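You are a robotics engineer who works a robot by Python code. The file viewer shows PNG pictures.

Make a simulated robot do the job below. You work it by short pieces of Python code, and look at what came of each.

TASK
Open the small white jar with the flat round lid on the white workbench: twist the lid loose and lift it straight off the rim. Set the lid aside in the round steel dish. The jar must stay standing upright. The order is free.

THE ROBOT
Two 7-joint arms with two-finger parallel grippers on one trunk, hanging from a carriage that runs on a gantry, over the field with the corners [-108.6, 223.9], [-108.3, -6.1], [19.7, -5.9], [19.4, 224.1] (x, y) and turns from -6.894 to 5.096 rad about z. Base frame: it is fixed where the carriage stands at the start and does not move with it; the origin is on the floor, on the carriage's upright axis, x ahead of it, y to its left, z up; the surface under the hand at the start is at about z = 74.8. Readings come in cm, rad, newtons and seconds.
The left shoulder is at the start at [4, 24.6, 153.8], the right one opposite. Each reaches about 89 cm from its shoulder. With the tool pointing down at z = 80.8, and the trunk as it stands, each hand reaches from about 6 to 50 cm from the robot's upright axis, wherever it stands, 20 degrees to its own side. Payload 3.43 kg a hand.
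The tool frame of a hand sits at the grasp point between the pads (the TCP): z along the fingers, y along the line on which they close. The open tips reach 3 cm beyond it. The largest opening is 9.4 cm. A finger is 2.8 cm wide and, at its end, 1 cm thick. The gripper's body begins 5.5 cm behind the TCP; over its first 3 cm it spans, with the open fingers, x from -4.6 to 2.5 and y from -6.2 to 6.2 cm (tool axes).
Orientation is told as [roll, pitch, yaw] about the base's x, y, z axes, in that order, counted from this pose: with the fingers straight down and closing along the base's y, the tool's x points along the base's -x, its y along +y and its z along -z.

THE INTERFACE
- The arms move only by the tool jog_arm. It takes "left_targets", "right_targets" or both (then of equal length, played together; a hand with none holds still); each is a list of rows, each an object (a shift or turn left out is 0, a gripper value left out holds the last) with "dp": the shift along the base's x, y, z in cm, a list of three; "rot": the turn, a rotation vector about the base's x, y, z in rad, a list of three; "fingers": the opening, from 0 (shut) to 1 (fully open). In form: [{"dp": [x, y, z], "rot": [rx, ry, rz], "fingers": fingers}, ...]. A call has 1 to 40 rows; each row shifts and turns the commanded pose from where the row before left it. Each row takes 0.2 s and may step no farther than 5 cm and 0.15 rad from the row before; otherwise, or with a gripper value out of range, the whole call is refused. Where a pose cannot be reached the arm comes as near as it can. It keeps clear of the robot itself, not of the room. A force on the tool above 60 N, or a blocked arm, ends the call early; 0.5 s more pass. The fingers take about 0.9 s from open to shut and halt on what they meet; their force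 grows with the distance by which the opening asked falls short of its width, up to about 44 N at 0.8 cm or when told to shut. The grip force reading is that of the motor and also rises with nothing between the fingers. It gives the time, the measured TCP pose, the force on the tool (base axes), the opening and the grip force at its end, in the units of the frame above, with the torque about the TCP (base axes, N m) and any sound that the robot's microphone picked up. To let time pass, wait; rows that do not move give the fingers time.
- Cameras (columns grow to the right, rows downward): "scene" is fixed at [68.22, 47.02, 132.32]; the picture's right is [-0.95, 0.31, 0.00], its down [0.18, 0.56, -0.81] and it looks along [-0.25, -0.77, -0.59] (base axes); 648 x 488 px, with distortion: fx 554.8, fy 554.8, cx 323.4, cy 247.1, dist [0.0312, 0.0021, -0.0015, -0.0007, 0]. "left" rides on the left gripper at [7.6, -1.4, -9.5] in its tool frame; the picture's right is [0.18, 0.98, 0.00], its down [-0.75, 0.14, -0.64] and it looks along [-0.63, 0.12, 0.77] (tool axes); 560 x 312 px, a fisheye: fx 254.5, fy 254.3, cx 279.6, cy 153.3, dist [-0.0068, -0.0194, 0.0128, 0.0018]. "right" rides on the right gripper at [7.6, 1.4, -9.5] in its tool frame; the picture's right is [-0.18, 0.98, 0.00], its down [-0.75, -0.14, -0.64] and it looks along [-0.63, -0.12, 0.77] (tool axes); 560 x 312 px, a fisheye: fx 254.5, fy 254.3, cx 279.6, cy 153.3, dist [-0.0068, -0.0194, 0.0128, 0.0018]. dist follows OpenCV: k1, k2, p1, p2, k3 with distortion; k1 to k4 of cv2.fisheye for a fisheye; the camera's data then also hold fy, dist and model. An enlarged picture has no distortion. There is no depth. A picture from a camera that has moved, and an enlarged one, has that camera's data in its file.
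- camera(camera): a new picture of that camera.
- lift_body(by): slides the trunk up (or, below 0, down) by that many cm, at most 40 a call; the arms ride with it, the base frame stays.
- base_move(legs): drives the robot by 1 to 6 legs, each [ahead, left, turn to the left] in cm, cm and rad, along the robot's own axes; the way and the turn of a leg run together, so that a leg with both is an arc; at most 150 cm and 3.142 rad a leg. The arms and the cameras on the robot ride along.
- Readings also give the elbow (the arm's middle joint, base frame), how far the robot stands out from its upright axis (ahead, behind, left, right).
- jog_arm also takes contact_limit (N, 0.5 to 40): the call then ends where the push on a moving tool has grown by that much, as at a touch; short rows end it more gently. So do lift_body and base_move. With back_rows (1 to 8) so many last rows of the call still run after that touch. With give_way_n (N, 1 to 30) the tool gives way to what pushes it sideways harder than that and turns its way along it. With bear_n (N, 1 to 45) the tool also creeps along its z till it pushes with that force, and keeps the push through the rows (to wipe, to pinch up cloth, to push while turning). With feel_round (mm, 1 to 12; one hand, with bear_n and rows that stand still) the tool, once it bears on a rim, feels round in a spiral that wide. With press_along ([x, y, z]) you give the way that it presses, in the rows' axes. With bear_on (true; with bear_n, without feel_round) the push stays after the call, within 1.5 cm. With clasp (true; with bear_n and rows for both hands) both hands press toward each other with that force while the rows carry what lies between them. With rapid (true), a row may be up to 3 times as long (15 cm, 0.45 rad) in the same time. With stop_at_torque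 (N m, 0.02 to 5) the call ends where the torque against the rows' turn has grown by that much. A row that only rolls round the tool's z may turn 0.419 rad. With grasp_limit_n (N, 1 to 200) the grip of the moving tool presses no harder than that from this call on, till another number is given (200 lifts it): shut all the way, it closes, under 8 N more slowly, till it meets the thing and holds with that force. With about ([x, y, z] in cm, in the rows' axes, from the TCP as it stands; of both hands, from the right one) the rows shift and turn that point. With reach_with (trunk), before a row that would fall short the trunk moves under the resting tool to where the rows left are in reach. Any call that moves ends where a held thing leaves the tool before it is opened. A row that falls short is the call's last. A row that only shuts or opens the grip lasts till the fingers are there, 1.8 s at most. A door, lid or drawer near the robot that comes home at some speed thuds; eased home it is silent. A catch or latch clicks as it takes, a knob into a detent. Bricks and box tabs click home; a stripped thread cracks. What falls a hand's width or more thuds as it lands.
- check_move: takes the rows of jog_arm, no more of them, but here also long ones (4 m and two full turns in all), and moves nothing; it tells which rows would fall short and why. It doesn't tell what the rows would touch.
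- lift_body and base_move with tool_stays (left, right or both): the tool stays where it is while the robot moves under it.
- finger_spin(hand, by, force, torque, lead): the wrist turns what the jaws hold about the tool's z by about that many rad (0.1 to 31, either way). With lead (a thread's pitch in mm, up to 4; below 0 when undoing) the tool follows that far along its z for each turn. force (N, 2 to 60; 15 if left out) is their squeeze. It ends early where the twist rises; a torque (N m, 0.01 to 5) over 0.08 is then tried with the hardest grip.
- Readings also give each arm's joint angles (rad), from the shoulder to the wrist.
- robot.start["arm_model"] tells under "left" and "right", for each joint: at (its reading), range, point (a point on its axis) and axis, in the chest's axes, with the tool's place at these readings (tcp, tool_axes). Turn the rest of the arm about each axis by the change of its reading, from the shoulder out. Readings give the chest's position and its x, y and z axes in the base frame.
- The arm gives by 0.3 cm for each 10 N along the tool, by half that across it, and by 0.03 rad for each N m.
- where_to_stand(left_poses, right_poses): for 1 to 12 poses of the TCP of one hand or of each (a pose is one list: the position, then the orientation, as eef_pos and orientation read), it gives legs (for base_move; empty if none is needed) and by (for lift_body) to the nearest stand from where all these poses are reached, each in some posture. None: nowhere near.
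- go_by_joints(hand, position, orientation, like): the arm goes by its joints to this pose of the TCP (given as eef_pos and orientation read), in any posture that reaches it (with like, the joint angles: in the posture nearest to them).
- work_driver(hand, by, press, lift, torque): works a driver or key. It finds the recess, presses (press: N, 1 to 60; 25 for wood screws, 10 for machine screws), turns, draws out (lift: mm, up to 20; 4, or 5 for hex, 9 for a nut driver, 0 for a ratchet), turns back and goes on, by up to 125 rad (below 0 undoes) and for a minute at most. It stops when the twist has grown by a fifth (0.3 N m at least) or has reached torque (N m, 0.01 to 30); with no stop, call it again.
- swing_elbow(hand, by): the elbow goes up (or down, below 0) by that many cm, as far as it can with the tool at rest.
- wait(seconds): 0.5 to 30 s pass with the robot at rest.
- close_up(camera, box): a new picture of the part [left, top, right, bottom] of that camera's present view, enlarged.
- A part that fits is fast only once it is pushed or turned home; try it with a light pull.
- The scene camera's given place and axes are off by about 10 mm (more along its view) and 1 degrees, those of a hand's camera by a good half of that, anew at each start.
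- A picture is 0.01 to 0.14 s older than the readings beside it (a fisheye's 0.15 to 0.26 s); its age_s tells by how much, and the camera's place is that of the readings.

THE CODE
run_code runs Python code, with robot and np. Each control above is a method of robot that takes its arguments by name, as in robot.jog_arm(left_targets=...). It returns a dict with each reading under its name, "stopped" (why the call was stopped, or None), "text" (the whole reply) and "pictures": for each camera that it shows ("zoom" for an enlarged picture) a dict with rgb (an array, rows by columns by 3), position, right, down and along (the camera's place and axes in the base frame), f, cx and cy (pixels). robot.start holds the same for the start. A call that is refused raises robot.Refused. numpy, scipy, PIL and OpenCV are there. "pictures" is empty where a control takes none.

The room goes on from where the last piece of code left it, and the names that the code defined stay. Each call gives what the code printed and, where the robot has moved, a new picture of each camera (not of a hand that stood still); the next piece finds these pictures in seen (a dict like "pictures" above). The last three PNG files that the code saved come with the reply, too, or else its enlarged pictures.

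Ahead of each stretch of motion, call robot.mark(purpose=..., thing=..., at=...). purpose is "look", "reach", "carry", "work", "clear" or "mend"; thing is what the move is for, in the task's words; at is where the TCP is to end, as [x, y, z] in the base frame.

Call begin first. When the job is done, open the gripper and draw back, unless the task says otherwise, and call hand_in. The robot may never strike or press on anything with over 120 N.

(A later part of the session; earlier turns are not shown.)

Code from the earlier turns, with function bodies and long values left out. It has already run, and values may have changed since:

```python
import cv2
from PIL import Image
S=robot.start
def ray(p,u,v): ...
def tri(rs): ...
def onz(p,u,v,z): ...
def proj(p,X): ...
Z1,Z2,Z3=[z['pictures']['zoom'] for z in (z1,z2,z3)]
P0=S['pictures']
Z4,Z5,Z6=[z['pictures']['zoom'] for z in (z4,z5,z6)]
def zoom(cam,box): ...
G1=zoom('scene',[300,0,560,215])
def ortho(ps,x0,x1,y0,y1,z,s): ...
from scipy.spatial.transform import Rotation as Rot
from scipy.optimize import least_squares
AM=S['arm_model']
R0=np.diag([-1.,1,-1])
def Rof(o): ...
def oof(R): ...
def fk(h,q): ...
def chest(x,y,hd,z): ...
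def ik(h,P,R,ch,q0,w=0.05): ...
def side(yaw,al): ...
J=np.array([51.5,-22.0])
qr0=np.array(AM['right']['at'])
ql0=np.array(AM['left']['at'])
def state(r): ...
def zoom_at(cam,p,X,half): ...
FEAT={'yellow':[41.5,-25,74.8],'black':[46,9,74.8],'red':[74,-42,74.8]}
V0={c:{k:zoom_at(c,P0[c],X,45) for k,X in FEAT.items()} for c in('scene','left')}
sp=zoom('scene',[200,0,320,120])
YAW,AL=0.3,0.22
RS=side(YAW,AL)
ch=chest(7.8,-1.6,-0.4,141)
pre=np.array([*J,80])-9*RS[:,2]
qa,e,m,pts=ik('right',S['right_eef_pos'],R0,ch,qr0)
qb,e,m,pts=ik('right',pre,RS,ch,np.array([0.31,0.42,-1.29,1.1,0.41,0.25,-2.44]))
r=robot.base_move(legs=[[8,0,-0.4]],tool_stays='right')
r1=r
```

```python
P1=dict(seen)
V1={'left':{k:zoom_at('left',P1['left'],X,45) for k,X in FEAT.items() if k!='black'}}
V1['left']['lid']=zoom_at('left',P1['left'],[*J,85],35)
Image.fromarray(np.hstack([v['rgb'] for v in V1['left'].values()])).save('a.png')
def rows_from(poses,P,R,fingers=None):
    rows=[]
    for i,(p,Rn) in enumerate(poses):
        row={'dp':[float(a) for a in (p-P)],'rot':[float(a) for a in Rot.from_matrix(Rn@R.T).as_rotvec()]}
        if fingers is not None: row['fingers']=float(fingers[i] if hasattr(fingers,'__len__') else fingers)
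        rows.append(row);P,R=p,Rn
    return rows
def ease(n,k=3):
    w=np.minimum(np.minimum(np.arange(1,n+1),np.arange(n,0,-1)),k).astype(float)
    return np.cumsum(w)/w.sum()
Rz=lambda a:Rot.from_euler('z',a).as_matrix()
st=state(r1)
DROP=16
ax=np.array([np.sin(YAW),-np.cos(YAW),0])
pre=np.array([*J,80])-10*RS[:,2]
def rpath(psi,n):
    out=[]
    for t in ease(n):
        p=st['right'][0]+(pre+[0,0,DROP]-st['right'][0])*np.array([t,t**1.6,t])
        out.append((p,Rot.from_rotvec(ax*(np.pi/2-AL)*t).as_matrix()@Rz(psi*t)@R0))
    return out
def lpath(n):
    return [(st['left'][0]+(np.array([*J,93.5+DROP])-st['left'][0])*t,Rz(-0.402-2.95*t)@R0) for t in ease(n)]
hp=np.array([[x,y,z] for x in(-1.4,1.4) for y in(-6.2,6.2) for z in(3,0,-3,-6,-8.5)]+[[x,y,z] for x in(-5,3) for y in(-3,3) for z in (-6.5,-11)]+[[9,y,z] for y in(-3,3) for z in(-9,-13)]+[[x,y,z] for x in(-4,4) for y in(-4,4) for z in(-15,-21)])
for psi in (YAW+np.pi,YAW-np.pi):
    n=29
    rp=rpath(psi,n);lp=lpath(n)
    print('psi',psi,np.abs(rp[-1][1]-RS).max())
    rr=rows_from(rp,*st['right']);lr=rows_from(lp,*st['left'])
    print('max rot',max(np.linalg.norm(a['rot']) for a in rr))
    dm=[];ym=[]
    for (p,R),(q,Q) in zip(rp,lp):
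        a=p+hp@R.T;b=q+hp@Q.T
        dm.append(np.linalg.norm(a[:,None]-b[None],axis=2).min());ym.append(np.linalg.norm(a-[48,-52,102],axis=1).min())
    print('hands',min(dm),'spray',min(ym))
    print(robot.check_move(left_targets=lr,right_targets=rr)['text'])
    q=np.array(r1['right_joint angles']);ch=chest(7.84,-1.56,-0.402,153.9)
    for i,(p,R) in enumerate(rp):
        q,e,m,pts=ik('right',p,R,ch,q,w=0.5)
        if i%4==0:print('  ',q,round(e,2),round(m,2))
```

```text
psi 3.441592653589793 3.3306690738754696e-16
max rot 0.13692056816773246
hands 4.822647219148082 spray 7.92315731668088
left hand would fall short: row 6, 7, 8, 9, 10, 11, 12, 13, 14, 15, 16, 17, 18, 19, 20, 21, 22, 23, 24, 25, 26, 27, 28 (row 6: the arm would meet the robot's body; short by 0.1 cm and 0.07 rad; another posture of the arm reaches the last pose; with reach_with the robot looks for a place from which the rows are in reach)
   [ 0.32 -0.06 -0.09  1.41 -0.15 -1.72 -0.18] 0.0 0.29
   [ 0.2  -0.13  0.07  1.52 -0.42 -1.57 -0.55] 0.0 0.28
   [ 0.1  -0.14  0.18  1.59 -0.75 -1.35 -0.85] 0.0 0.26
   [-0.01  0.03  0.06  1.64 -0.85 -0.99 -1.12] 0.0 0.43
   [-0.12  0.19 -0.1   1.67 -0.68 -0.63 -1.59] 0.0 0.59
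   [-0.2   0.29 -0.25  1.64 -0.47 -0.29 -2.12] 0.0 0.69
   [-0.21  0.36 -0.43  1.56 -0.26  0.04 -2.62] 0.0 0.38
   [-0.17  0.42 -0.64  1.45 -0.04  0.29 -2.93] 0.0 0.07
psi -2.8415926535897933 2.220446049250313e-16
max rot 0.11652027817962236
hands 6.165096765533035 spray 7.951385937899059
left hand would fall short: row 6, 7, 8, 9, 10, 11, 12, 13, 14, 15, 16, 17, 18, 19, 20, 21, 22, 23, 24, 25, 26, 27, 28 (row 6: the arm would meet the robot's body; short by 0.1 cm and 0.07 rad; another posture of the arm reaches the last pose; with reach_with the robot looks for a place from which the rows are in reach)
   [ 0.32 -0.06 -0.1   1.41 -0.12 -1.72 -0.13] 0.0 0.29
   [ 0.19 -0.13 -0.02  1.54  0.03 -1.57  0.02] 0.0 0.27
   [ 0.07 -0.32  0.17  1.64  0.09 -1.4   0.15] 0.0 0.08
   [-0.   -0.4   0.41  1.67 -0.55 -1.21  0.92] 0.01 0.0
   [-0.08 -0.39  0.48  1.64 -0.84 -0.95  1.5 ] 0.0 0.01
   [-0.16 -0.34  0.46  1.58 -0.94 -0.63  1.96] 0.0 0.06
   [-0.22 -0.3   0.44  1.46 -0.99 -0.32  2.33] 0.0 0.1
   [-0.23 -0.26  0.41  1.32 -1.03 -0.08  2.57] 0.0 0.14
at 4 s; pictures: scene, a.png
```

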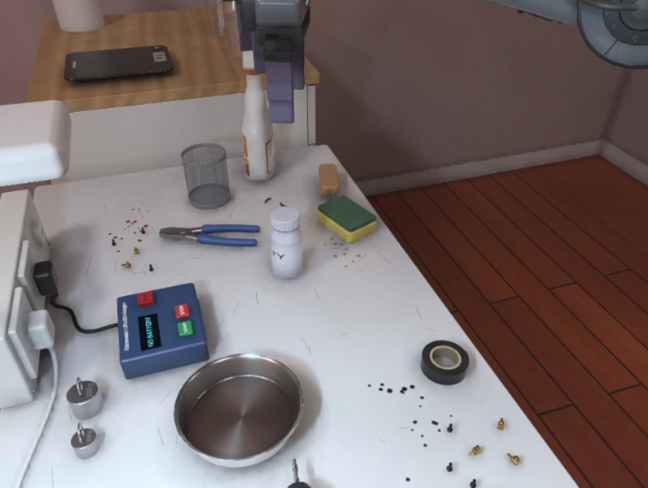

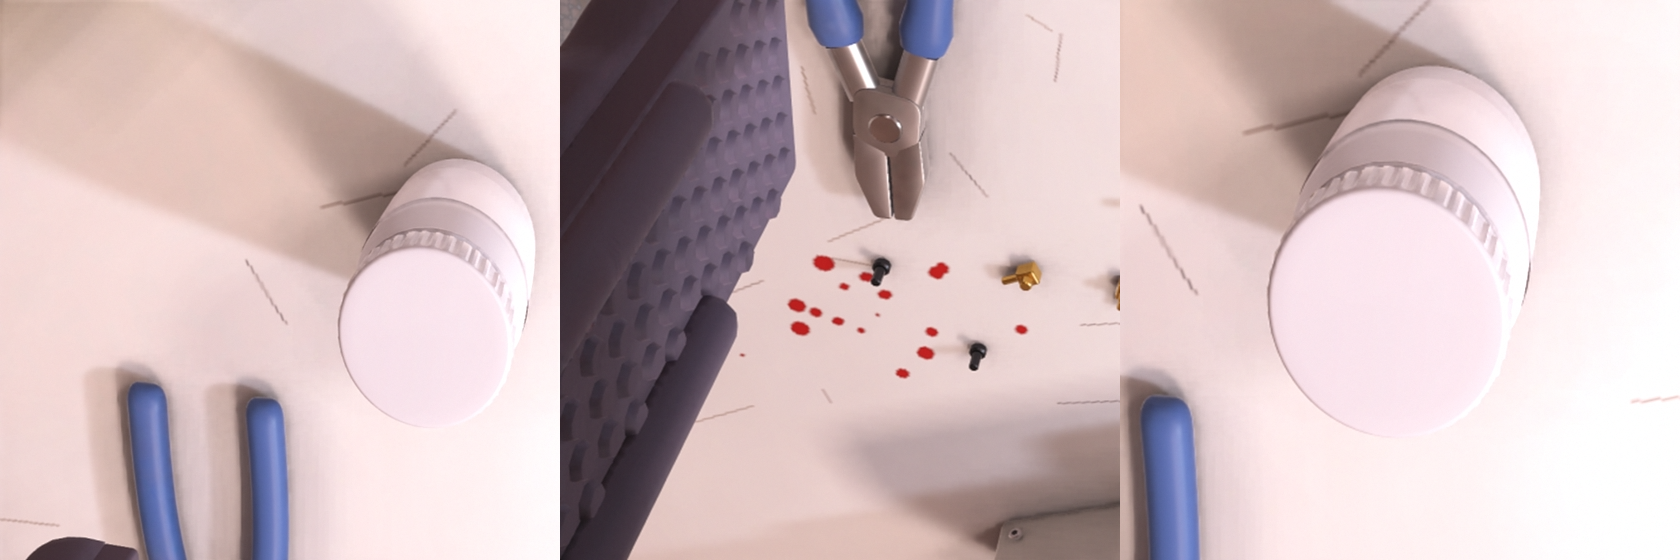

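```python
def ck(**k):
    print(robot.check_move(**k)['text'][-330:])
print('roll only');ck(left_targets=[{'rot':[0,0,-0.1]}]*30)
print('roll + only');ck(left_targets=[{'rot':[0,0,0.1]}]*22)
print('shift only');ck(left_targets=[{'dp':[0.05,-0.4,0.18]}]*10)
print('left alone');ck(left_targets=lr)
print('left alone down');ck(left_targets=[{'dp':[0.5/30,-4/30,-6/30],'rot':[0,0,-0.1]}]*30)
for psi in (YAW+np.pi,YAW-np.pi):
    rp=rpath(psi,29);rr=rows_from(rp,*st['right'])
    print('right alone');ck(right_targets=rr+[{'dp':list(RS[:,2]*2.5)}]*4)
```

```text
roll only
left hand would fall short: row 6, 7, 8, 9, 10, 11, 12, 13, 14, 15, 16, 17, 18, 19, 20, 21, 22, 23, 24, 25, 26, 27, 28, 29, 30 (row 6: the arm would meet the robot's body; short by 0.0 cm and 0.087 rad; another posture of the arm reaches the last pose; with reach_with the robot looks for a place from which the rows are in reach)
roll + only
every row is in reach
shift only
every row is in reach
left alone
left hand would fall short: row 6, 7, 8, 9, 10, 11, 12, 13, 14, 15, 16, 17, 18, 19, 20, 21, 22, 23, 24, 25, 26, 27, 28 (row 6: the arm would meet the robot's body; short by 0.1 cm and 0.07 rad; another posture of the arm reaches the last pose; with reach_with the robot looks for a place from which the rows are in reach)
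left alone down
left hand would fall short: row 21, 22, 23, 25, 26, 27, 28, 29, 30 (row 21: the arm would meet the robot's body; short by 0.2 cm and 0.087 rad; another posture of the arm reaches the last pose; with reach_with the robot looks for a place from which the rows are in reach)
right alone
every row is in reach
right alone
every row is in reach
at 4 s; pictures: scene
```

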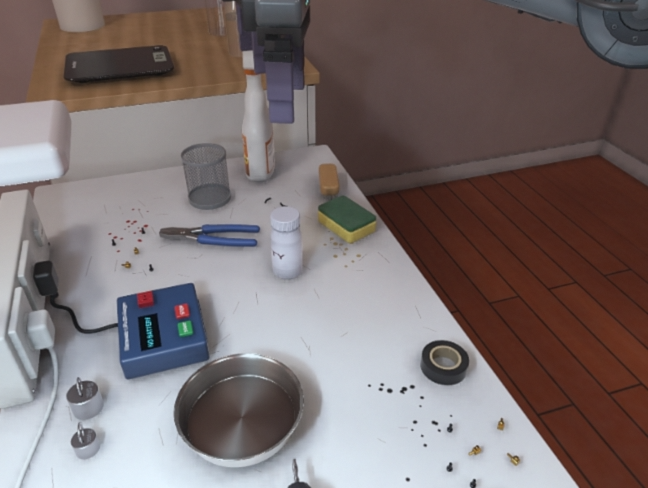

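```python
DROP=14
def rpath(psi,n):
    out=[]
    for t in ease(n):
        p=st['right'][0]+(pre+[0,0,DROP]-st['right'][0])*np.array([1-(1-t)**2,t**2.6,1-(1-t)**1.3])
        out.append((p,Rot.from_rotvec(ax*(np.pi/2-AL)*t).as_matrix()@Rz(psi*t)@R0))
    return out
def lpath(n):
    return [(st['left'][0]+(np.array([*J,91+DROP])-st['left'][0])*np.array([t,t**2,1-(1-t)**4]),Rz(-0.402-3.2*t)@R0) for t in ease(n)]
psi=YAW+np.pi;n=28
rp=rpath(psi,n);lp=lpath(n)
rr=rows_from(rp,*st['right']);lr=rows_from(lp,*st['left'])
print('max rot',max(np.linalg.norm(a['rot']) for a in rr))
dm=[];ym=[]
for (p,R),(q,Q) in zip(rp,lp):
    a=p+hp@R.T;b=q+hp@Q.T
    dm.append(np.linalg.norm(a[:,None]-b[None],axis=2).min());ym.append(np.linalg.norm(a-[48,-52,102],axis=1).min())
print('hands',np.array(dm),'\nspray',np.array(ym))
ck(left_targets=lr,right_targets=rr)
# whole job, in trunk-relative terms
lr2=lr+[{'dp':[0,0,0]}]*2+[{'dp':[0,0,-3.2]}]+[{'rot':[0,0,1.3]}]*4+[{'dp':[0,0,4]}]
rr2=rr+[{'dp':list(RS[:,2]*5)}]*2+[{'dp':[0,0,0]}]*6
try: ck(left_targets=lr2,right_targets=rr2)
except robot.Refused as e: print(e)
# spray head's near face from the start pictures
for uv in [(133,98),(133,120),(110,137),(55,138),(50,118)]:
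    print(uv,onz(P0['right'],*uv,98),onz(P0['right'],*uv,102))
```

```text
max rot 0.1421857356195558
hands [ 7.85  7.86  7.96  8.29  8.84  9.59  9.76 10.13 10.71 11.29 11.   10.91 11.03 11.37 10.44  9.08  7.98  7.22  6.16  5.36  5.14  5.51  6.32  7.38  8.57  7.37  6.39  5.89] 
spray [ 7.88  7.82  7.89  8.14  8.55  8.94  9.41  9.99 10.63 10.12  9.79  9.66  9.76 10.11 10.71 11.02 11.1  11.43 12.04 12.93 14.1  15.52 17.16 18.67 19.5  20.53 21.33 21.76]
left hand would fall short: row 20, 25, 26, 27 (row 20: the arm would meet the robot's body; short by 0.2 cm and 0.122 rad; another posture of the arm reaches the last pose; with reach_with the robot looks for a place from which the rows are in reach)
left hand would fall short: row 20, 24, 25, 26, 27, 28, 29, 30, 31, 32, 33, 34, 35, 36 (row 20: the arm would meet the robot's body; short by 0.2 cm and 0.122 rad; another posture of the arm reaches the last pose; with reach_with the robot looks for a place from which the rows are in reach)
(133, 98) [ 49.18 -50.88  98.  ] [ 47.82 -47.72 102.  ]
(133, 120) [ 51.3 -52.1  98. ] [ 49.47 -48.67 102.  ]
(110, 137) [ 52.44 -56.2   98.  ] [ 50.35 -51.87 102.  ]
(55, 138) [ 50.4  -65.72  98.  ] [ 48.76 -59.29 102.  ]
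(50, 118) [ 47.77 -64.22  98.  ] [ 46.71 -58.12 102.  ]
at 4 s; pictures: scene
```

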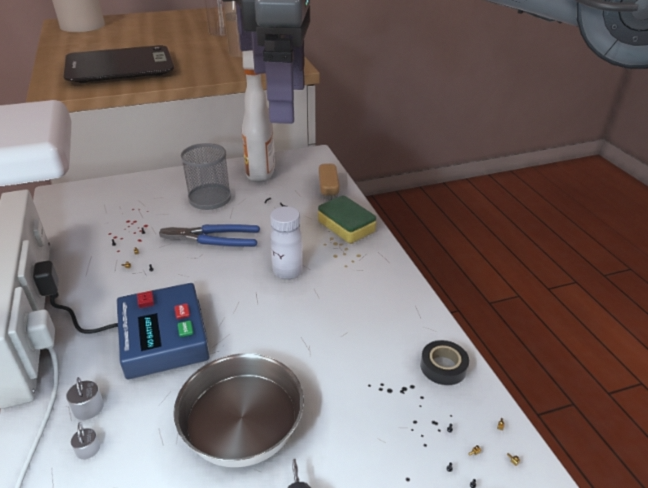

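```python
print('left alone');ck(left_targets=lr)
def lpath(n):
    return [(st['left'][0]+(np.array([51.3,-18.6,91+DROP])-st['left'][0])*np.array([t,t**2,1-(1-t)**4]),Rz(-0.402-3.1*t)@R0) for t in ease(n)]
lp=lpath(n);lr=rows_from(lp,*st['left'])
ck(left_targets=lr,right_targets=rr)
dm=[np.linalg.norm((p+hp@R.T)[:,None]-(q+hp@Q.T)[None],axis=2).min() for (p,R),(q,Q) in zip(rp,lp)]
print(np.array(dm))
for i,(p,R) in enumerate(rp):
    a=p+hp@R.T; low=a[a[:,2]<104]
    if i%2==0: print(i,p,'lowest',a[:,2].min().round(1),'ymin below 104:',low[:,1].min().round(1) if len(low) else None)
```

```text
left alone
left hand would fall short: row 20, 25, 26, 27 (row 20: the arm would meet the robot's body; short by 0.2 cm and 0.122 rad; another posture of the arm reaches the last pose; with reach_with the robot looks for a place from which the rows are in reach)
every row is in reach
[ 7.85  7.86  7.95  8.29  8.86  9.63  9.94 10.36 10.98 11.62 11.39 11.36 11.53 11.92 11.55 10.24  9.12  8.26  7.51  6.49  5.82  5.58  5.78  6.32  7.1   8.    8.37  7.85]
0 [ 50.43 -38.14 106.53] lowest 103.5 ymin below 104: -44.4
2 [ 49.4  -38.12 105.66] lowest 102.5 ymin below 104: -44.4
4 [ 48.24 -38.04 104.65] lowest 101.1 ymin below 104: -43.9
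6 [ 47.19 -37.85 103.66] lowest 99.5 ymin below 104: -42.9
8 [ 46.24 -37.52 102.7 ] lowest 97.8 ymin below 104: -41.5
10 [ 45.39 -37.03 101.78] lowest 96.2 ymin below 104: -39.6
12 [ 44.63 -36.36 100.89] lowest 94.7 ymin below 104: -40.3
14 [ 43.98 -35.49 100.03] lowest 93.7 ymin below 104: -40.3
16 [ 43.43 -34.39  99.22] lowest 92.5 ymin below 104: -40.1
18 [ 42.98 -33.04  98.45] lowest 91.8 ymin below 104: -40.0
20 [ 42.63 -31.44  97.75] lowest 91.6 ymin below 104: -39.2
22 [ 42.38 -29.55  97.11] lowest 91.9 ymin below 104: -37.9
24 [ 42.23 -27.37  96.56] lowest 92.8 ymin below 104: -36.4
26 [ 42.18 -25.32  96.22] lowest 92.8 ymin below 104: -35.3
at 4 s; pictures: scene
```

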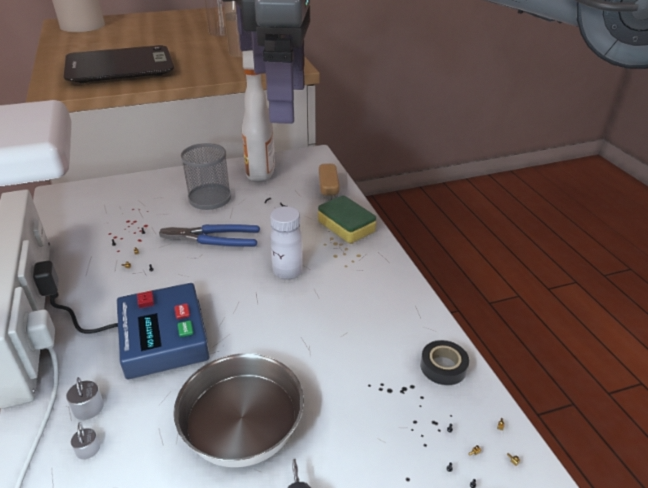

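```python
robot.mark(purpose='reach',thing='small white jar',at=[float(a) for a in rp[-1][0]])
lr=rows_from(lp,*st['left'],fingers=0.8)
r=robot.jog_arm(left_targets=lr,right_targets=rr)
print(r['text']);r2=r
```

```text
time_s: 9.8
left_eef_pos: [51.29, -18.68, 105.05]
left_orientation: [-0.005, -0.002, 2.778]
left_contact_force: [0.2, 0.1, 0.5]
left_moment: [-0.02, 0.0, 0.01]
left_grip_width: 7.5
left_grasp_force: 0.0
left_joint angles: [0.267, -0.18, -0.326, 1.377, -0.588, -1.717, -2.155]
left_elbow: [28.82, 8.54, 122.85]
right_eef_pos: [42.2, -24.98, 96.16]
right_orientation: [0.007, 1.351, -2.836]
right_contact_force: [-0.8, 0.3, 0.1]
right_moment: [-0.01, 0.01, 0.02]
right_grip_width: 9.38
right_grasp_force: 0.1
right_joint angles: [-0.131, 0.4, -0.679, 1.365, -0.003, 0.342, -2.92]
right_elbow: [-4.47, -35.82, 121.75]
left joints allow a turn about the tool's z of: [0.0, -6.283]
right joints allow a turn about the tool's z of: [4.014, -1.047]
trunk travel left (down, up): [-69.1, 9.0]
robot x, y, heading: [7.92, -1.37, -0.4]
stands out: [57.1, 9.4, 31.3, 44.3]
chest position: [7.83, -1.55, 153.83]
chest axes: [[0.9201, -0.3916, 0.0], [0.3916, 0.9201, 0.0], [0.0, 0.0, 1.0]]
at 10 s; pictures: scene, right, left
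```

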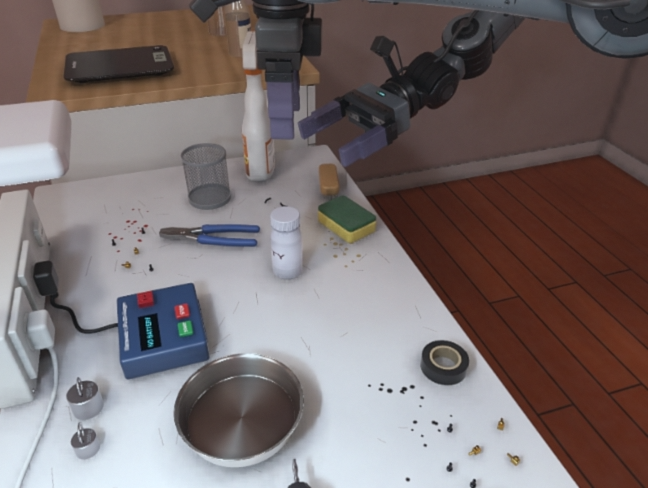

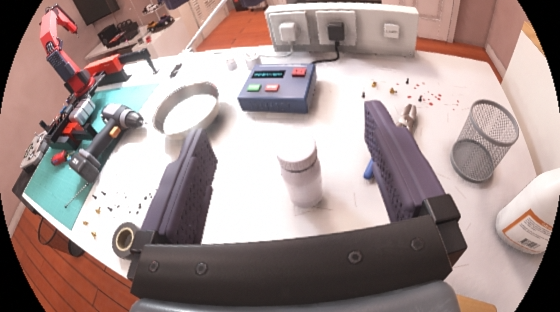

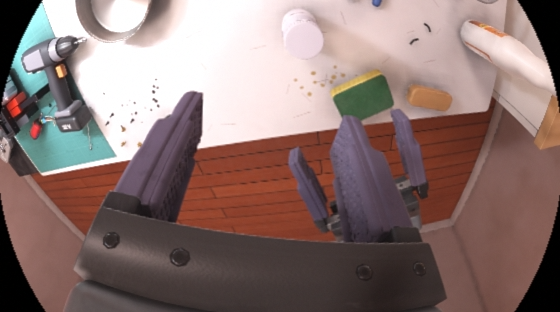

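```python
P2=dict(seen)
V2={'left':{k:zoom_at('left',P2['left'],X,45) for k,X in FEAT.items() if k!='red'},'right':{}}
V2['left']['lid']=zoom_at('left',P2['left'],[*J,85],35)
V2['right']['lid']=zoom_at('right',P2['right'],[*J,82],45)
V2['right']['red']=zoom_at('right',P2['right'],FEAT['red'],45)
Image.fromarray(np.hstack([v['rgb'] for v in V2['left'].values()])).save('a.png')
Image.fromarray(np.hstack([v['rgb'] for v in V2['right'].values()]+[V0['right']['red']['rgb']])).save('b.png')
```

```text
at 10 s; pictures: a.png, b.png
```

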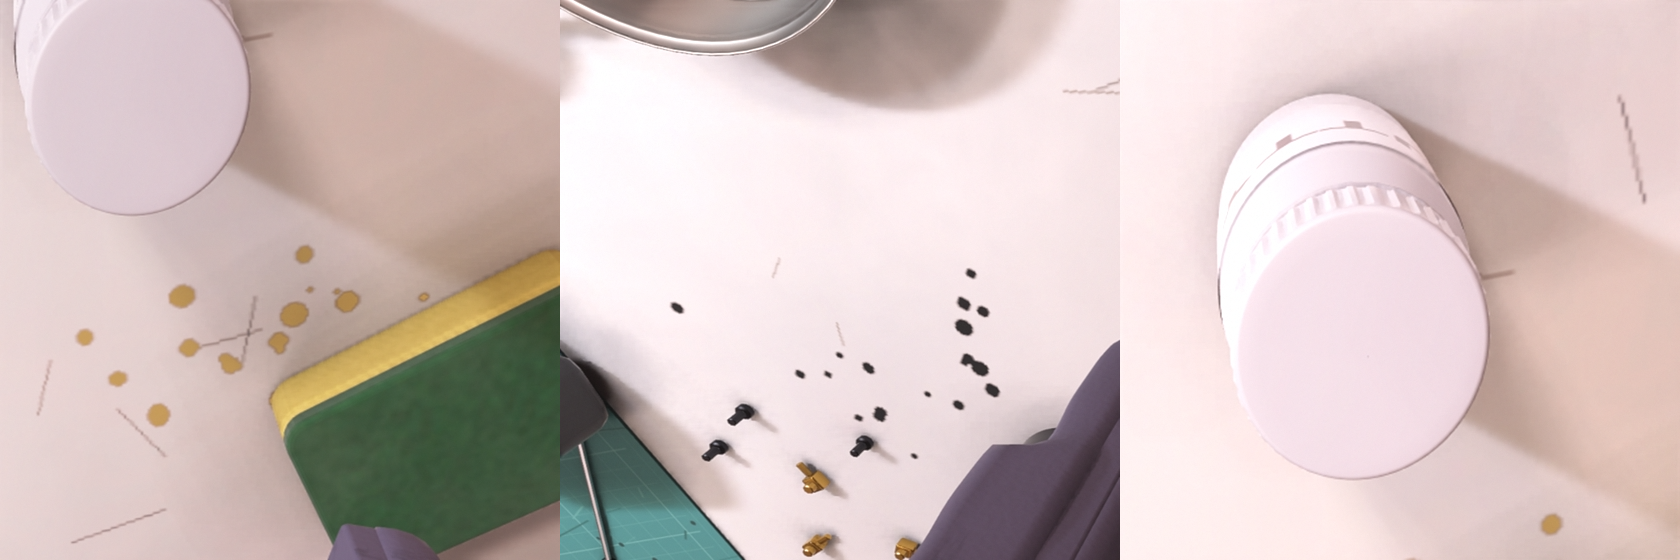

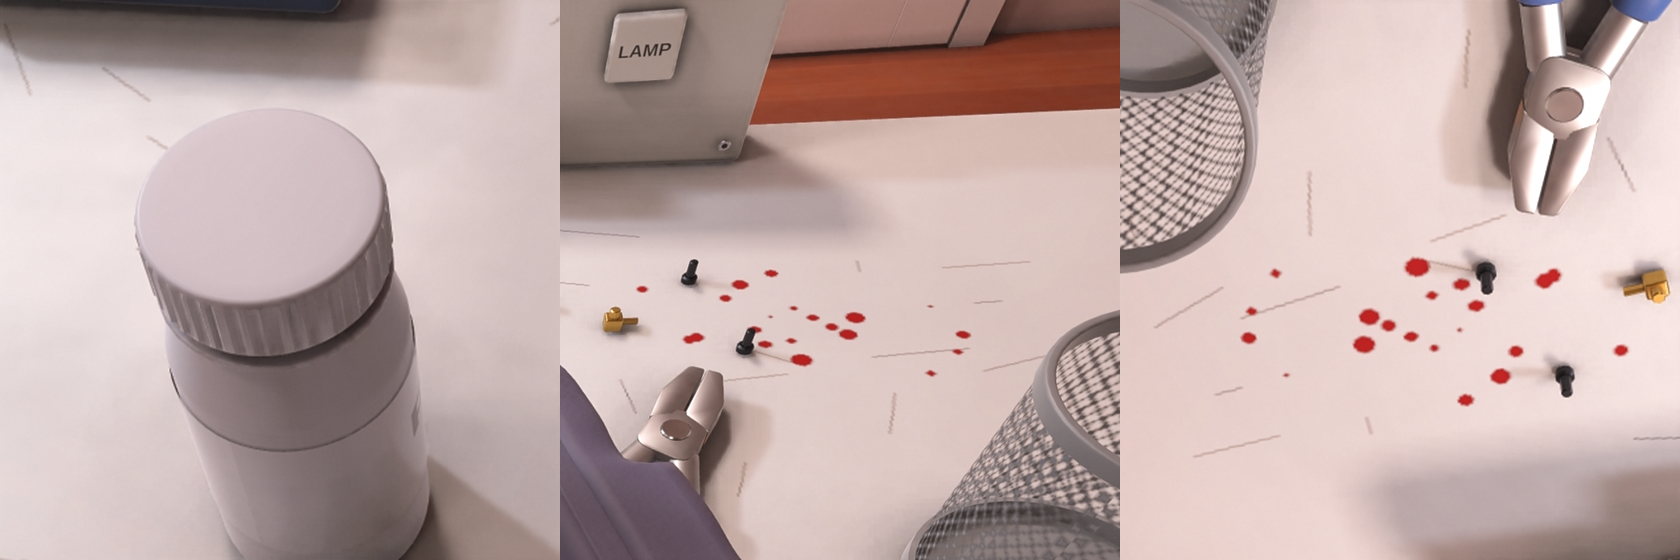

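```python
OBS=[]
def ob(name,*l):
    for cam,vid,p,uv in l: OBS.append((name,cam,vid,p,np.array(uv,float)))
s=lambda k,*uv:('scene','s',V0['scene'][k],uv)
l0=lambda k,*uv:('left','l0',V0['left'][k],uv)
l1=lambda k,*uv:('left','l1',V1['left'][k],uv)
l2=lambda k,*uv:('left','l2',V2['left'][k],uv)
q0_=lambda k,*uv:('right','r0',V0['right'][k],uv)
q2_=lambda k,*uv:('right','r2',V2['right'][k],uv)
y='yellow';b='black';d='red'
ob('A',s(y,298,266),l0(y,318,87),l2(y,181,296));ob('B',s(y,356,321),l0(y,392,81),l2(y,84,337))
ob('C',s(y,242,203),l0(y,228,87),l2(y,304,254));ob('D',s(y,393,295),l0(y,361,26),l2(y,117,378))
ob('K1',s(b,168,79),l0(b,86,247),l2(b,411,273));ob('K2',s(b,278,107),l0(b,150,181),l2(b,403,327))
ob('K3',s(b,470,401),l0(b,417,210),l2(b,240,374));ob('K4',l0(b,464,351),l2(b,117,307))
ob('R1',s(d,359,211),l0(d,327,288),l1(d,263,263),q2_(d,241,359),q0_(d,297,267))
ob('R2',s(d,212,348),l0(d,450,358),l1(d,461,329),q2_(d,82,289),q0_(d,501,350))
ob('R3',s(d,166,254),l0(d,373,360),l1(d,342,373),q2_(d,211,273),q0_(d,346,400))
ob('R4',s(d,291,121),l0(d,239,296),q2_(d,403,334),q0_(d,128,338))
LID=[('scene','s',Z1,[(248,100),(390,93),(322,55),(318,134)]),
('left','l0',Z2,[(177,325),(328,392),(222,289),(286,429)]),
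('right','r0',Z3,[(217,372),(404,292),(345,243),(275,435)]),
('left','l1',V1['left']['lid'],[(149,305),(385,320),(262,187),(275,436)]),
('left','l2',V2['left']['lid'],[(118,348),(369,335),(256,205),(238,479)]),
('right','r2',V2['right']['lid'],[(137,218),(385,196),(272,109),(248,304)])]
def corr(p,c,v=np.zeros(6)):
    A=np.stack([p['right'],p['down'],p['along']],1)
    B=Rot.from_rotvec(v[3:]).as_matrix()@A@Rot.from_rotvec(c[3:]).as_matrix()
    q=dict(p);q['position']=p['position']+A@c[:3]+v[:3];q['right'],q['down'],q['along']=B.T
    return q
def bundle():
    names=sorted({o[0] for o in OBS});vids=sorted({o[2] for o in OBS}|{l[1] for l in LID});cams=['scene','left','right']
    x0=np.r_[np.zeros(18),74.8,51.5,-22,86.5,2.2,np.zeros(6*len(vids)),np.concatenate([onz(o[3],*o[4],74.8)[:2] for nme in names for o in [next(o for o in OBS if o[0]==nme)]])]
    def un(x):
        C={c:x[6*i:6*i+6] for i,c in enumerate(cams)}
        V={v:x[23+6*i:29+6*i] for i,v in enumerate(vids)}
        k=23+6*len(vids)
        return C,V,{nme:np.r_[x[k+2*i:k+2*i+2],x[18]] for i,nme in enumerate(names)}
    def f(x):
        C,V,X=un(x);res=[]
        for nme,cam,vid,p,uv in OBS: res+=list(proj(corr(p,C[cam],V[vid]),X[nme])[0]-uv)
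        for cam,vid,p,uvs in LID:
            q=corr(p,C[cam],V[vid])
            for uv in uvs:
                w=onz(q,*uv,x[21]);res.append((np.linalg.norm(w[:2]-x[19:21])-x[22])/0.04)
        for c in cams: res+=list(C[c]/(np.array([1,1,1.5,.017,.017,.017])*(1 if c=='scene' else .5)))
        for v in vids: res+=list(V[v]/np.array([.05,.05,.05,.001,.001,.001]))
        res.append((x[18]-74.8)/0.6)
        return np.array(res)
    so=least_squares(f,x0,x_scale='jac');cov=np.linalg.inv(so.jac.T@so.jac)
    print('rms',np.sqrt(np.mean(so.fun**2)),'table,lid',so.x[18:23],'sd',np.sqrt(np.diag(cov))[18:23])
    C,V,X=un(so.x)
    for c in C: print(c,C[c][:3],np.degrees(C[c][3:]))
    return C,V,X,so.x[18:23]
C,V,X,sol=bundle()
ZT=sol[0];J=sol[1:3];ZL=sol[3]
def draw(p,circs):
    im=np.ascontiguousarray(p['rgb']).copy()
    for (cx,cy,z,rad) in circs:
        a=np.linspace(0,2*np.pi,70)
        for u,v in proj(p,np.stack([cx+rad*np.cos(a),cy+rad*np.sin(a),np.full(70,z)],1)):
            if abs(u)<5000 and abs(v)<5000: cv2.circle(im,(int(round(u)),int(round(v))),1,(255,0,0),-1)
    return im
cs=[(*J,ZL,sol[4]),(*J,ZL-1.6,2.25),(*J,ZT+0.4,2.5),(*J,ZT+7,2.5)]
a=draw(corr(Z1,C['scene'],V['s']),cs);b_=draw(corr(V2['right']['lid'],C['right'],V['r2']),cs)
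Image.fromarray(np.hstack([np.pad(a,((0,72),(0,0),(0,0))),b_])).save('a.png')
Z4c=corr(Z4,C['scene'],V['s']);Z5c=corr(Z5,C['left'],V['l0'])
def circfit(l,x0):
    return least_squares(lambda x:[np.linalg.norm(onz(p,*uv,x[2])[:2]-x[:2])-x[3] for p,uvs in l for uv in uvs],x0).x
print('rim',circfit([(Z4c,[(94,260),(546,205),(345,46),(300,419)]),(Z5c,[(77,320),(480,320),(278,148),(280,486)])],[64,4,78,7.5]))
print('floor',[onz(Z4c,330,269,z) for z in(75,75.5,76)])
```

```text
rms 0.473459700331055 table,lid [ 74.84  51.27 -21.86  85.89   2.17] sd [0.13 0.05 0.04 0.11 0.01]
scene [ 0.24 -0.81  0.59] [-0.93  0.11 -0.15]
left [ 0.47 -0.39  0.57] [ 0.01 -0.04  0.02]
right [-0.27 -0.83 -0.4 ] [-0.18 -0.44  0.23]
rim [64.06  4.44 78.99  7.48]
floor [array([63.99,  3.66, 75.  ]), array([64.02,  4.03, 75.5 ]), array([64.06,  4.4 , 76.  ])]
at 10 s; pictures: a.png
```

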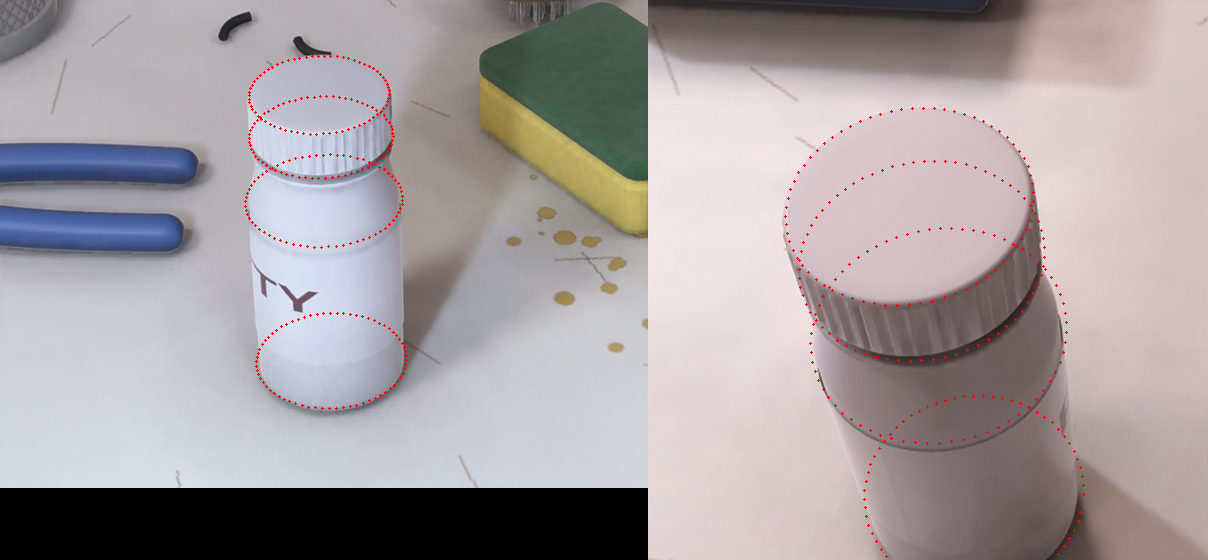

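```python
SC=lambda p:corr(p,C['scene'],V['s'])
sy=SC(V0['scene']['yellow']);ly=corr(V2['left']['yellow'],C['left'],V['l2'])
print('sponge corner top',tri([ray(sy,385,128),ray(ly,287,440)]),'bottom',onz(sy,385,194,ZT),onz(sy,206,78,ZT),onz(sy,514,128,ZT))
g=SC(G1);Pl=np.array(S['left_eef_pos'])
def onplane(p,u,v,ax,val):
    o,d=ray(p,u,v);return o+d*(val-o[ax])/d[ax]
for uv in [(123,107),(122,190),(150,130),(148,218)]:
    print(uv,R0.T@(onplane(g,*uv,0,Pl[0]+4.6)-Pl))
H=zoom('scene',[280,10,500,180])
Image.fromarray(H['rgb']).save('a.png')
```

```text
sponge corner top (array([ 38.84, -25.62,  77.61]), [array([-0.05, -0.  ,  0.03]), array([ 0.05,  0.  , -0.03])]) bottom [ 38.73 -25.77  74.84] [ 42.2  -33.79  74.84] [ 33.39 -27.88  74.84]
(123, 107) [-4.6  -1.2  -9.43]
(122, 190) [-4.6  -1.09 -6.24]
(150, 130) [-4.6   1.69 -9.48]
(148, 218) [-4.6   1.81 -6.22]
at 10 s; pictures: a.png
```

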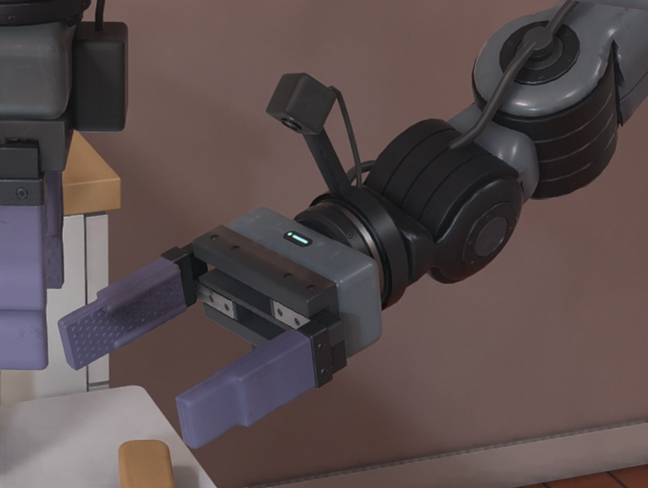

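```python
robot.mark(purpose='reach',thing='small white jar',at=[float(J[0]),float(J[1]),80.0])
r=robot.lift_body(by=-13.5)
print(r['text']);r3=r
st=state(r3)
RL=Rz(2.78)@R0
def slerp(Ra,Rb,t): return Rot.from_rotvec(t*Rot.from_matrix(Rb@Ra.T).as_rotvec()).as_matrix()@Ra
n=8
rp=[(st['right'][0]+(np.array([*J,80.0])-st['right'][0])*np.array([t,t,t**2.5]),slerp(st['right'][1],RS,t)) for t in ease(n)]
lp=[(st['left'][0]+(np.array([*J,90.0])-st['left'][0])*np.array([t,t,t**2]),slerp(st['left'][1],RL,t)) for t in ease(n)]
rr=rows_from(rp,*st['right']);lr=rows_from(lp,*st['left'])
ck(left_targets=lr,right_targets=rr)
P3={c:robot.camera(camera=c)['pictures'][c] for c in('left','right')}
V3={'left':{'lid':zoom_at('left',P3['left'],[*J,85.9],55)},'right':{}}
Image.fromarray(draw(corr(V3['left']['lid'],C['left']),[(*J,ZL,2.17)])).save('a.png')
```

```text
time_s: 12.0
left_eef_pos: [51.39, -18.63, 91.48]
left_orientation: [-0.005, -0.001, 2.782]
left_contact_force: [-0.3, -0.5, -0.3]
left_moment: [0.01, 0.01, -0.01]
left_grip_width: 7.5
left_grasp_force: 0.1
left_joint angles: [0.258, -0.169, -0.354, 1.396, -0.476, -1.717, -2.243]
left_elbow: [28.73, 8.81, 109.29]
right_eef_pos: [42.32, -24.92, 82.67]
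right_orientation: [0.001, 1.349, -2.842]
right_contact_force: [0.1, -0.1, -0.1]
right_moment: [0.02, 0.03, -0.03]
right_grip_width: 9.38
right_grasp_force: 0.0
right_joint angles: [-0.129, 0.403, -0.684, 1.367, 0.002, 0.339, -2.915]
right_elbow: [-4.1, -35.59, 108.44]
trunk travel left (down, up): [-55.6, 22.5]
robot x, y, heading: [7.92, -1.37, -0.4]
stands out: [57.2, 9.4, 31.2, 44.4]
chest position: [7.8, -1.52, 140.19]
chest axes: [[0.9201, -0.3916, 0.0002], [0.3916, 0.9201, 0.0001], [-0.0002, 0.0, 1.0]]
left hand would fall short: row 6, 7 (row 6: the arm would meet the robot's body; short by 0.7 cm and 0.0 rad; another posture of the arm reaches the last pose; with reach_with the robot looks for a place from which the rows are in reach)
at 12 s; pictures: scene, right, left, a.png
```

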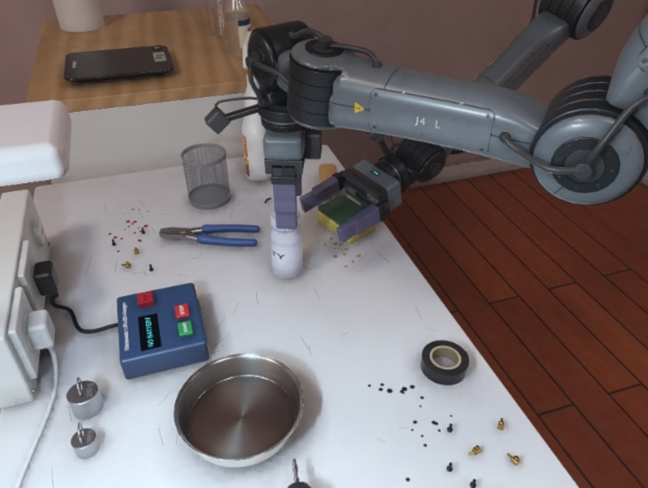

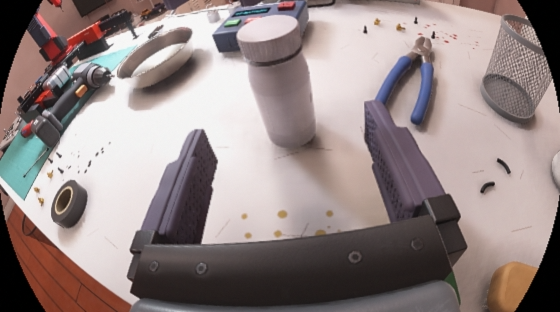

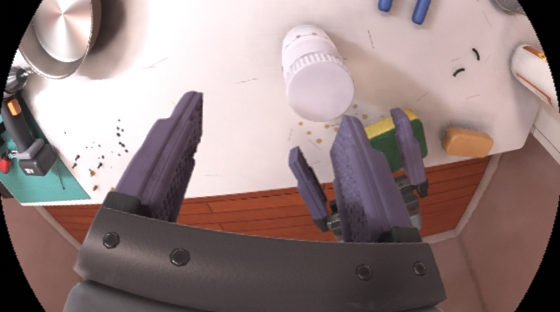

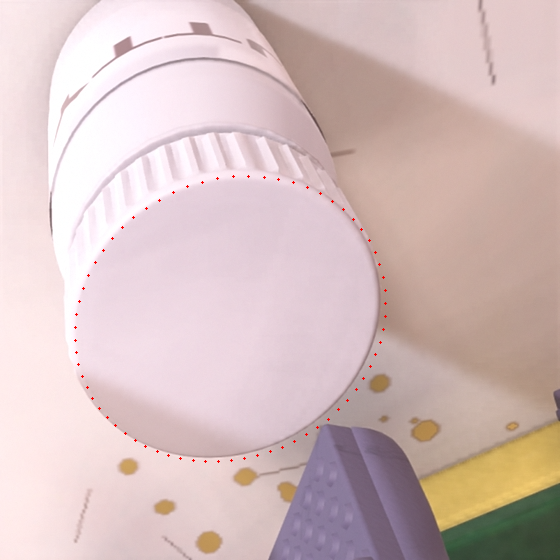

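```python
dl=np.array([*J,87.45])-st['left'][0]
def ck(**k):
    print('   ',robot.check_move(**k)['text'][:260])
print('y only');ck(left_targets=[{'dp':[0,-0.5,0]}]*14)
print('y only, up');ck(left_targets=[{'dp':[0,-0.5,0.3]}]*14)
print('direct');ck(left_targets=[{'dp':list(dl/8)}]*8)
print('side, then down');ck(left_targets=[{'dp':[dl[0]/4,dl[1]/4,0]}]*4+[{'dp':[0,0,dl[2]/4]}]*4)
print('and roll');ck(left_targets=[{'dp':[dl[0]/4,dl[1]/4,0]}]*4+[{'dp':[0,0,dl[2]/4],'fingers':0.47}]*4+[{'rot':[0,0,0.25]}]*22+[{'dp':[0,0,1]}]*4)
print('right');ck(right_targets=rr)
ch=chest(7.8,-1.52,-0.402,140.2);q=np.array(r3['left_joint angles'])
for p,R in lp:
    q,e,m,pts=ik('left',p,R,ch,q,w=2);print(q,pts[3])
```

```text
y only
    left hand would fall short: row 5, 6, 7, 8, 9, 10, 11, 12, 13, 14 (row 5: the arm would meet the robot's body; short by 0.5 cm and 0.0 rad; another posture of the arm reaches the last pose; with reach_with the robot looks for a place from which the rows are in
y only, up
    left hand would fall short: row 7, 8, 9, 10, 11, 12, 13, 14 (row 7: the arm would meet the robot's body; short by 0.6 cm and 0.0 rad; another posture of the arm reaches the last pose; with reach_with the robot looks for a place from which the rows are in reach
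direct
    every row is in reach
side, then down
    left hand would fall short: row 3, 4 (row 3: the arm would meet the robot's body; short by 0.8 cm and 0.0 rad; another posture of the arm reaches the last pose; with reach_with the robot looks for a place from which the rows are in reach)
and roll
    left hand would fall short: row 3, 4, 5, 6, 7, 8, 9, 10, 11, 12, 13, 14, 15, 16, 17, 18, 19, 20, 21, 22, 23, 24, 25, 26, 27, 28, 29, 30, 31, 32, 33, 34 (row 3: the arm would meet the robot's body; short by 0.8 cm and 0.0 rad; another posture of the arm reaches
right
    every row is in reach
[ 0.26 -0.17 -0.36  1.39 -0.47 -1.72 -2.24] [ 29.03   8.76 108.93]
[ 0.27 -0.17 -0.37  1.38 -0.47 -1.71 -2.23] [ 29.19   8.57 109.04]
[ 0.28 -0.18 -0.37  1.36 -0.46 -1.7  -2.23] [ 29.44   8.29 109.2 ]
[ 0.3  -0.18 -0.38  1.33 -0.46 -1.69 -2.22] [ 29.71   8.02 109.37]
[ 0.31 -0.18 -0.4   1.31 -0.45 -1.67 -2.22] [ 30.     7.76 109.56]
[ 0.32 -0.19 -0.41  1.28 -0.45 -1.66 -2.21] [ 30.31   7.5  109.75]
[ 0.33 -0.19 -0.42  1.26 -0.44 -1.64 -2.21] [ 30.52   7.32 109.89]
[ 0.34 -0.19 -0.42  1.25 -0.44 -1.64 -2.21] [ 30.64   7.23 109.96]
at 12 s; pictures: scene
```

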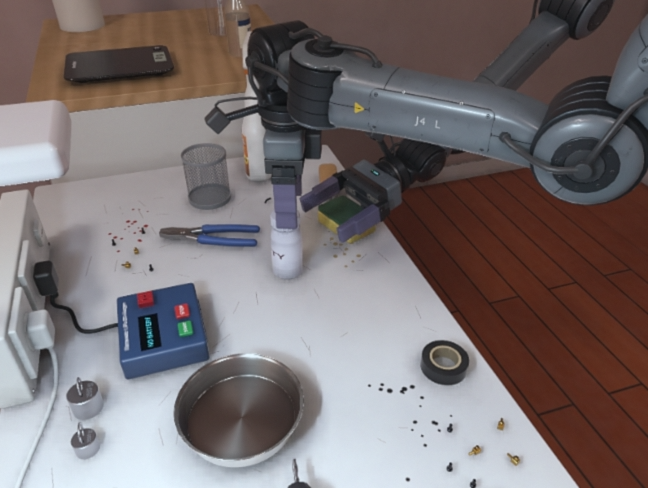

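```python
print('direct+roll');ck(left_targets=[{'dp':list(dl/8)}]*8+[{'rot':[0,0,0.25]}]*22+[{'dp':[0,0,1]}]*4)
print('direct+roll small');ck(left_targets=[{'dp':list(dl/4)}]*4+[{'rot':[0,0,0.15]}]*36)
print('x+5 then y');ck(left_targets=[{'dp':[2.3,-1,0]}]*2+[{'dp':[0,-0.5,0]}]*14)
print('x+10 then y');ck(left_targets=[{'dp':[4.6,-2,0]}]*2+[{'dp':[0,-0.5,0]}]*14)
print('up 5 then y');ck(left_targets=[{'dp':[0,0,2.5]}]*2+[{'dp':[0,-0.5,0]}]*14)
print('roll .6 then y');ck(left_targets=[{'rot':[0,0,.15]}]*4+[{'dp':[0,-0.5,0]}]*14)
print('roll in place');ck(left_targets=[{'rot':[0,0,0.15]}]*38)
```

```text
direct+roll
    left hand would fall short: row 30, 31, 32, 33, 34 (row 30: the arm would meet the robot's body; short by 0.0 cm and 0.175 rad; another posture of the arm reaches the last pose; with reach_with the robot looks for a place from which the rows are in reach)
direct+roll small
    every row is in reach
x+5 then y
    every row is in reach
x+10 then y
    every row is in reach
up 5 then y
    left hand would fall short: row 11, 15, 16 (row 11: the arm would meet the robot's body; short by 0.5 cm and 0.0 rad; another posture of the arm reaches the last pose; with reach_with the robot looks for a place from which the rows are in reach)
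roll .6 then y
    left hand would fall short: row 8, 9, 10, 11, 12, 13, 14, 15, 16, 17, 18 (row 8: the arm would meet the robot's body; short by 0.4 cm and 0.0 rad; another posture of the arm reaches the last pose; with reach_with the robot looks for a place from which the rows
roll in place
    every row is in reach
at 12 s; pictures: scene
```

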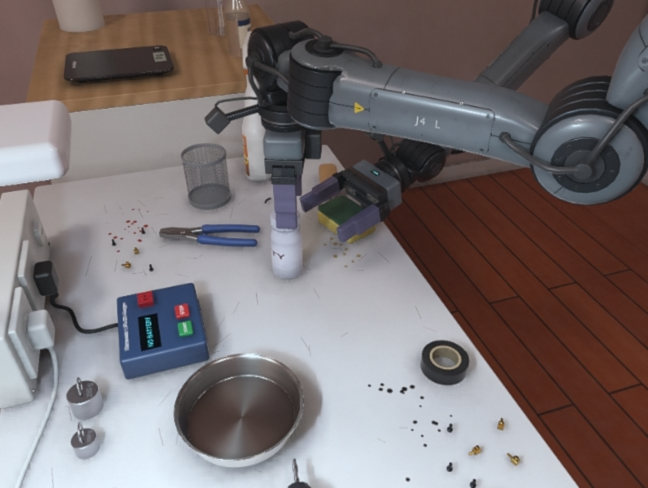

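```python
for off in (0,-0.7,-1.5):
    d2=dl+[0,off,0]
    for nr in (14,20):
        print(off,nr);ck(left_targets=[{'dp':list(d2/6)}]*6+[{'rot':[0,0,0.25]}]*nr+[{'dp':[0,0,1]}]*4)
```

```text
0 14
    left hand would fall short: row 21 (row 21: the arm would meet the robot's body; short by 0.8 cm and 0.0 rad; another posture of the arm reaches the last pose; with reach_with the robot looks for a place from which the rows are in reach)
0 20
    left hand would fall short: row 27, 29, 30 (row 27: the arm would meet the robot's body; short by 0.5 cm and 0.0 rad; another posture of the arm reaches the last pose; with reach_with the robot looks for a place from which the rows are in reach)
-0.7 14
    left hand would fall short: row 21 (row 21: the arm would meet the robot's body; short by 1.0 cm and 0.0 rad; another posture of the arm reaches the last pose; with reach_with the robot looks for a place from which the rows are in reach)
-0.7 20
    left hand would fall short: row 27, 29, 30 (row 27: the arm would meet the robot's body; short by 0.9 cm and 0.0 rad; another posture of the arm reaches the last pose; with reach_with the robot looks for a place from which the rows are in reach)
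-1.5 14
    left hand would fall short: row 22 (row 22: the arm would meet the robot's body; short by 1.0 cm and 0.0 rad; another posture of the arm reaches the last pose; with reach_with the robot looks for a place from which the rows are in reach)
-1.5 20
    left hand would fall short: row 27, 29, 30 (row 27: the arm would meet the robot's body; short by 0.9 cm and 0.0 rad; another posture of the arm reaches the last pose; with reach_with the robot looks for a place from which the rows are in reach)
at 12 s; pictures: scene
```

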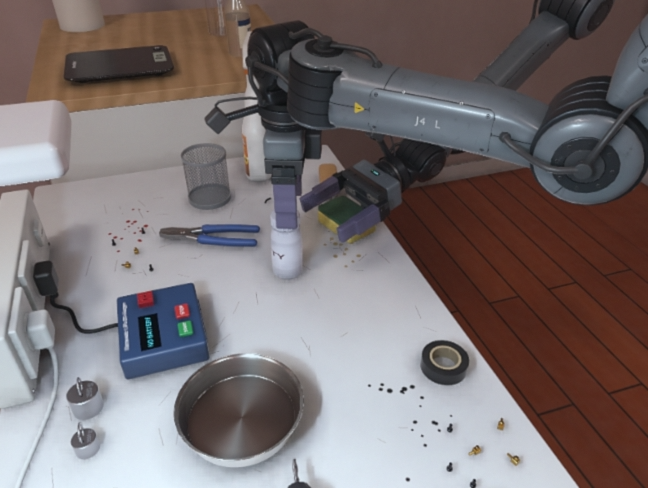

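```python
c0=np.array([7.8,-1.52,0])
for a in (0.075,0.1):
    T=lambda p:c0+Rz(a)@(np.array(p)-c0)
    d2=T([*J,87.45])-st['left'][0]
    for nr in (12,16,20):
        print(a,nr);ck(left_targets=[{'dp':list(d2/4)}]*4+[{'rot':[0,0,0.25]}]*nr+[{'dp':[0,0,1]}]*4+[{'dp':list((T([64.1,4.3,87])-T([*J,91.45]))/8)}]*8+[{'dp':[0,0,-3]}]*3)
    ps=[(c0+Rz(a*t)@(st['right'][0]-c0),Rz(a*t)@st['right'][1]) for t in (.33,.66,1)]+[(T(p),Rz(a)@R) for p,R in rp]
    ck(right_targets=rows_from(ps,*st['right']))
```

```text
0.075 12
    every row is in reach
0.075 16
    every row is in reach
0.075 20
    every row is in reach
    every row is in reach
0.1 12
    every row is in reach
0.1 16
    every row is in reach
0.1 20
    every row is in reach
    every row is in reach
at 12 s; pictures: scene
```

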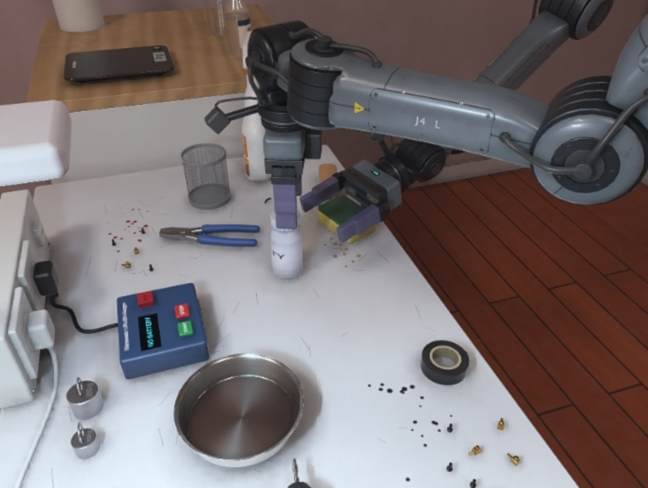

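```python
robot.mark(purpose='reach',thing='flat round lid',at=[49.9,-22.2,91.5])
r=robot.base_move(legs=[[0,0,-0.085]],tool_stays='right')
print(r['text']);r4=r
st=state(r4)
P4={c:robot.camera(camera=c)['pictures'][c] for c in('left','right')}
V4={'left':{'lid':zoom_at('left',P4['left'],[*J,85.9],60)},'right':{'lid':zoom_at('right',P4['right'],[*J,82],80)}}
Image.fromarray(np.hstack([draw(corr(V4['left']['lid'],C['left']),[(*J,ZL,2.17)]),draw(corr(V4['right']['lid'],C['right']),[(*J,ZL,2.17),(*J,ZL-1.45,2.22),(*J,ZT+.4,2.4)])])).save('a.png')
```

```text
time_s: 13.3
left_eef_pos: [49.82, -22.23, 91.53]
left_orientation: [-0.004, -0.003, 2.696]
left_contact_force: [-0.2, -0.4, 0.4]
left_moment: [0.01, 0.03, 0.02]
left_grip_width: 7.5
left_grasp_force: 0.0
left_joint angles: [0.258, -0.169, -0.354, 1.396, -0.476, -1.717, -2.241]
left_elbow: [29.76, 7.12, 109.13]
right_eef_pos: [42.23, -24.91, 82.67]
right_orientation: [0.005, 1.351, -2.839]
right_contact_force: [0.2, 0.0, -0.1]
right_moment: [-0.01, 0.03, -0.01]
right_grip_width: 9.38
right_grasp_force: 0.1
right_joint angles: [-0.056, 0.375, -0.745, 1.319, -0.045, 0.337, -2.929]
right_elbow: [-4.57, -34.77, 107.97]
trunk travel left (down, up): [-55.6, 22.5]
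robot x, y, heading: [7.51, -1.84, -0.486]
stands out: [57.1, 9.4, 31.2, 43.4]
chest position: [7.79, -1.52, 140.19]
chest axes: [[0.884, -0.4675, 0.0], [0.4675, 0.884, 0.0], [0.0, 0.0, 1.0]]
at 13 s; pictures: scene, left, a.png
```

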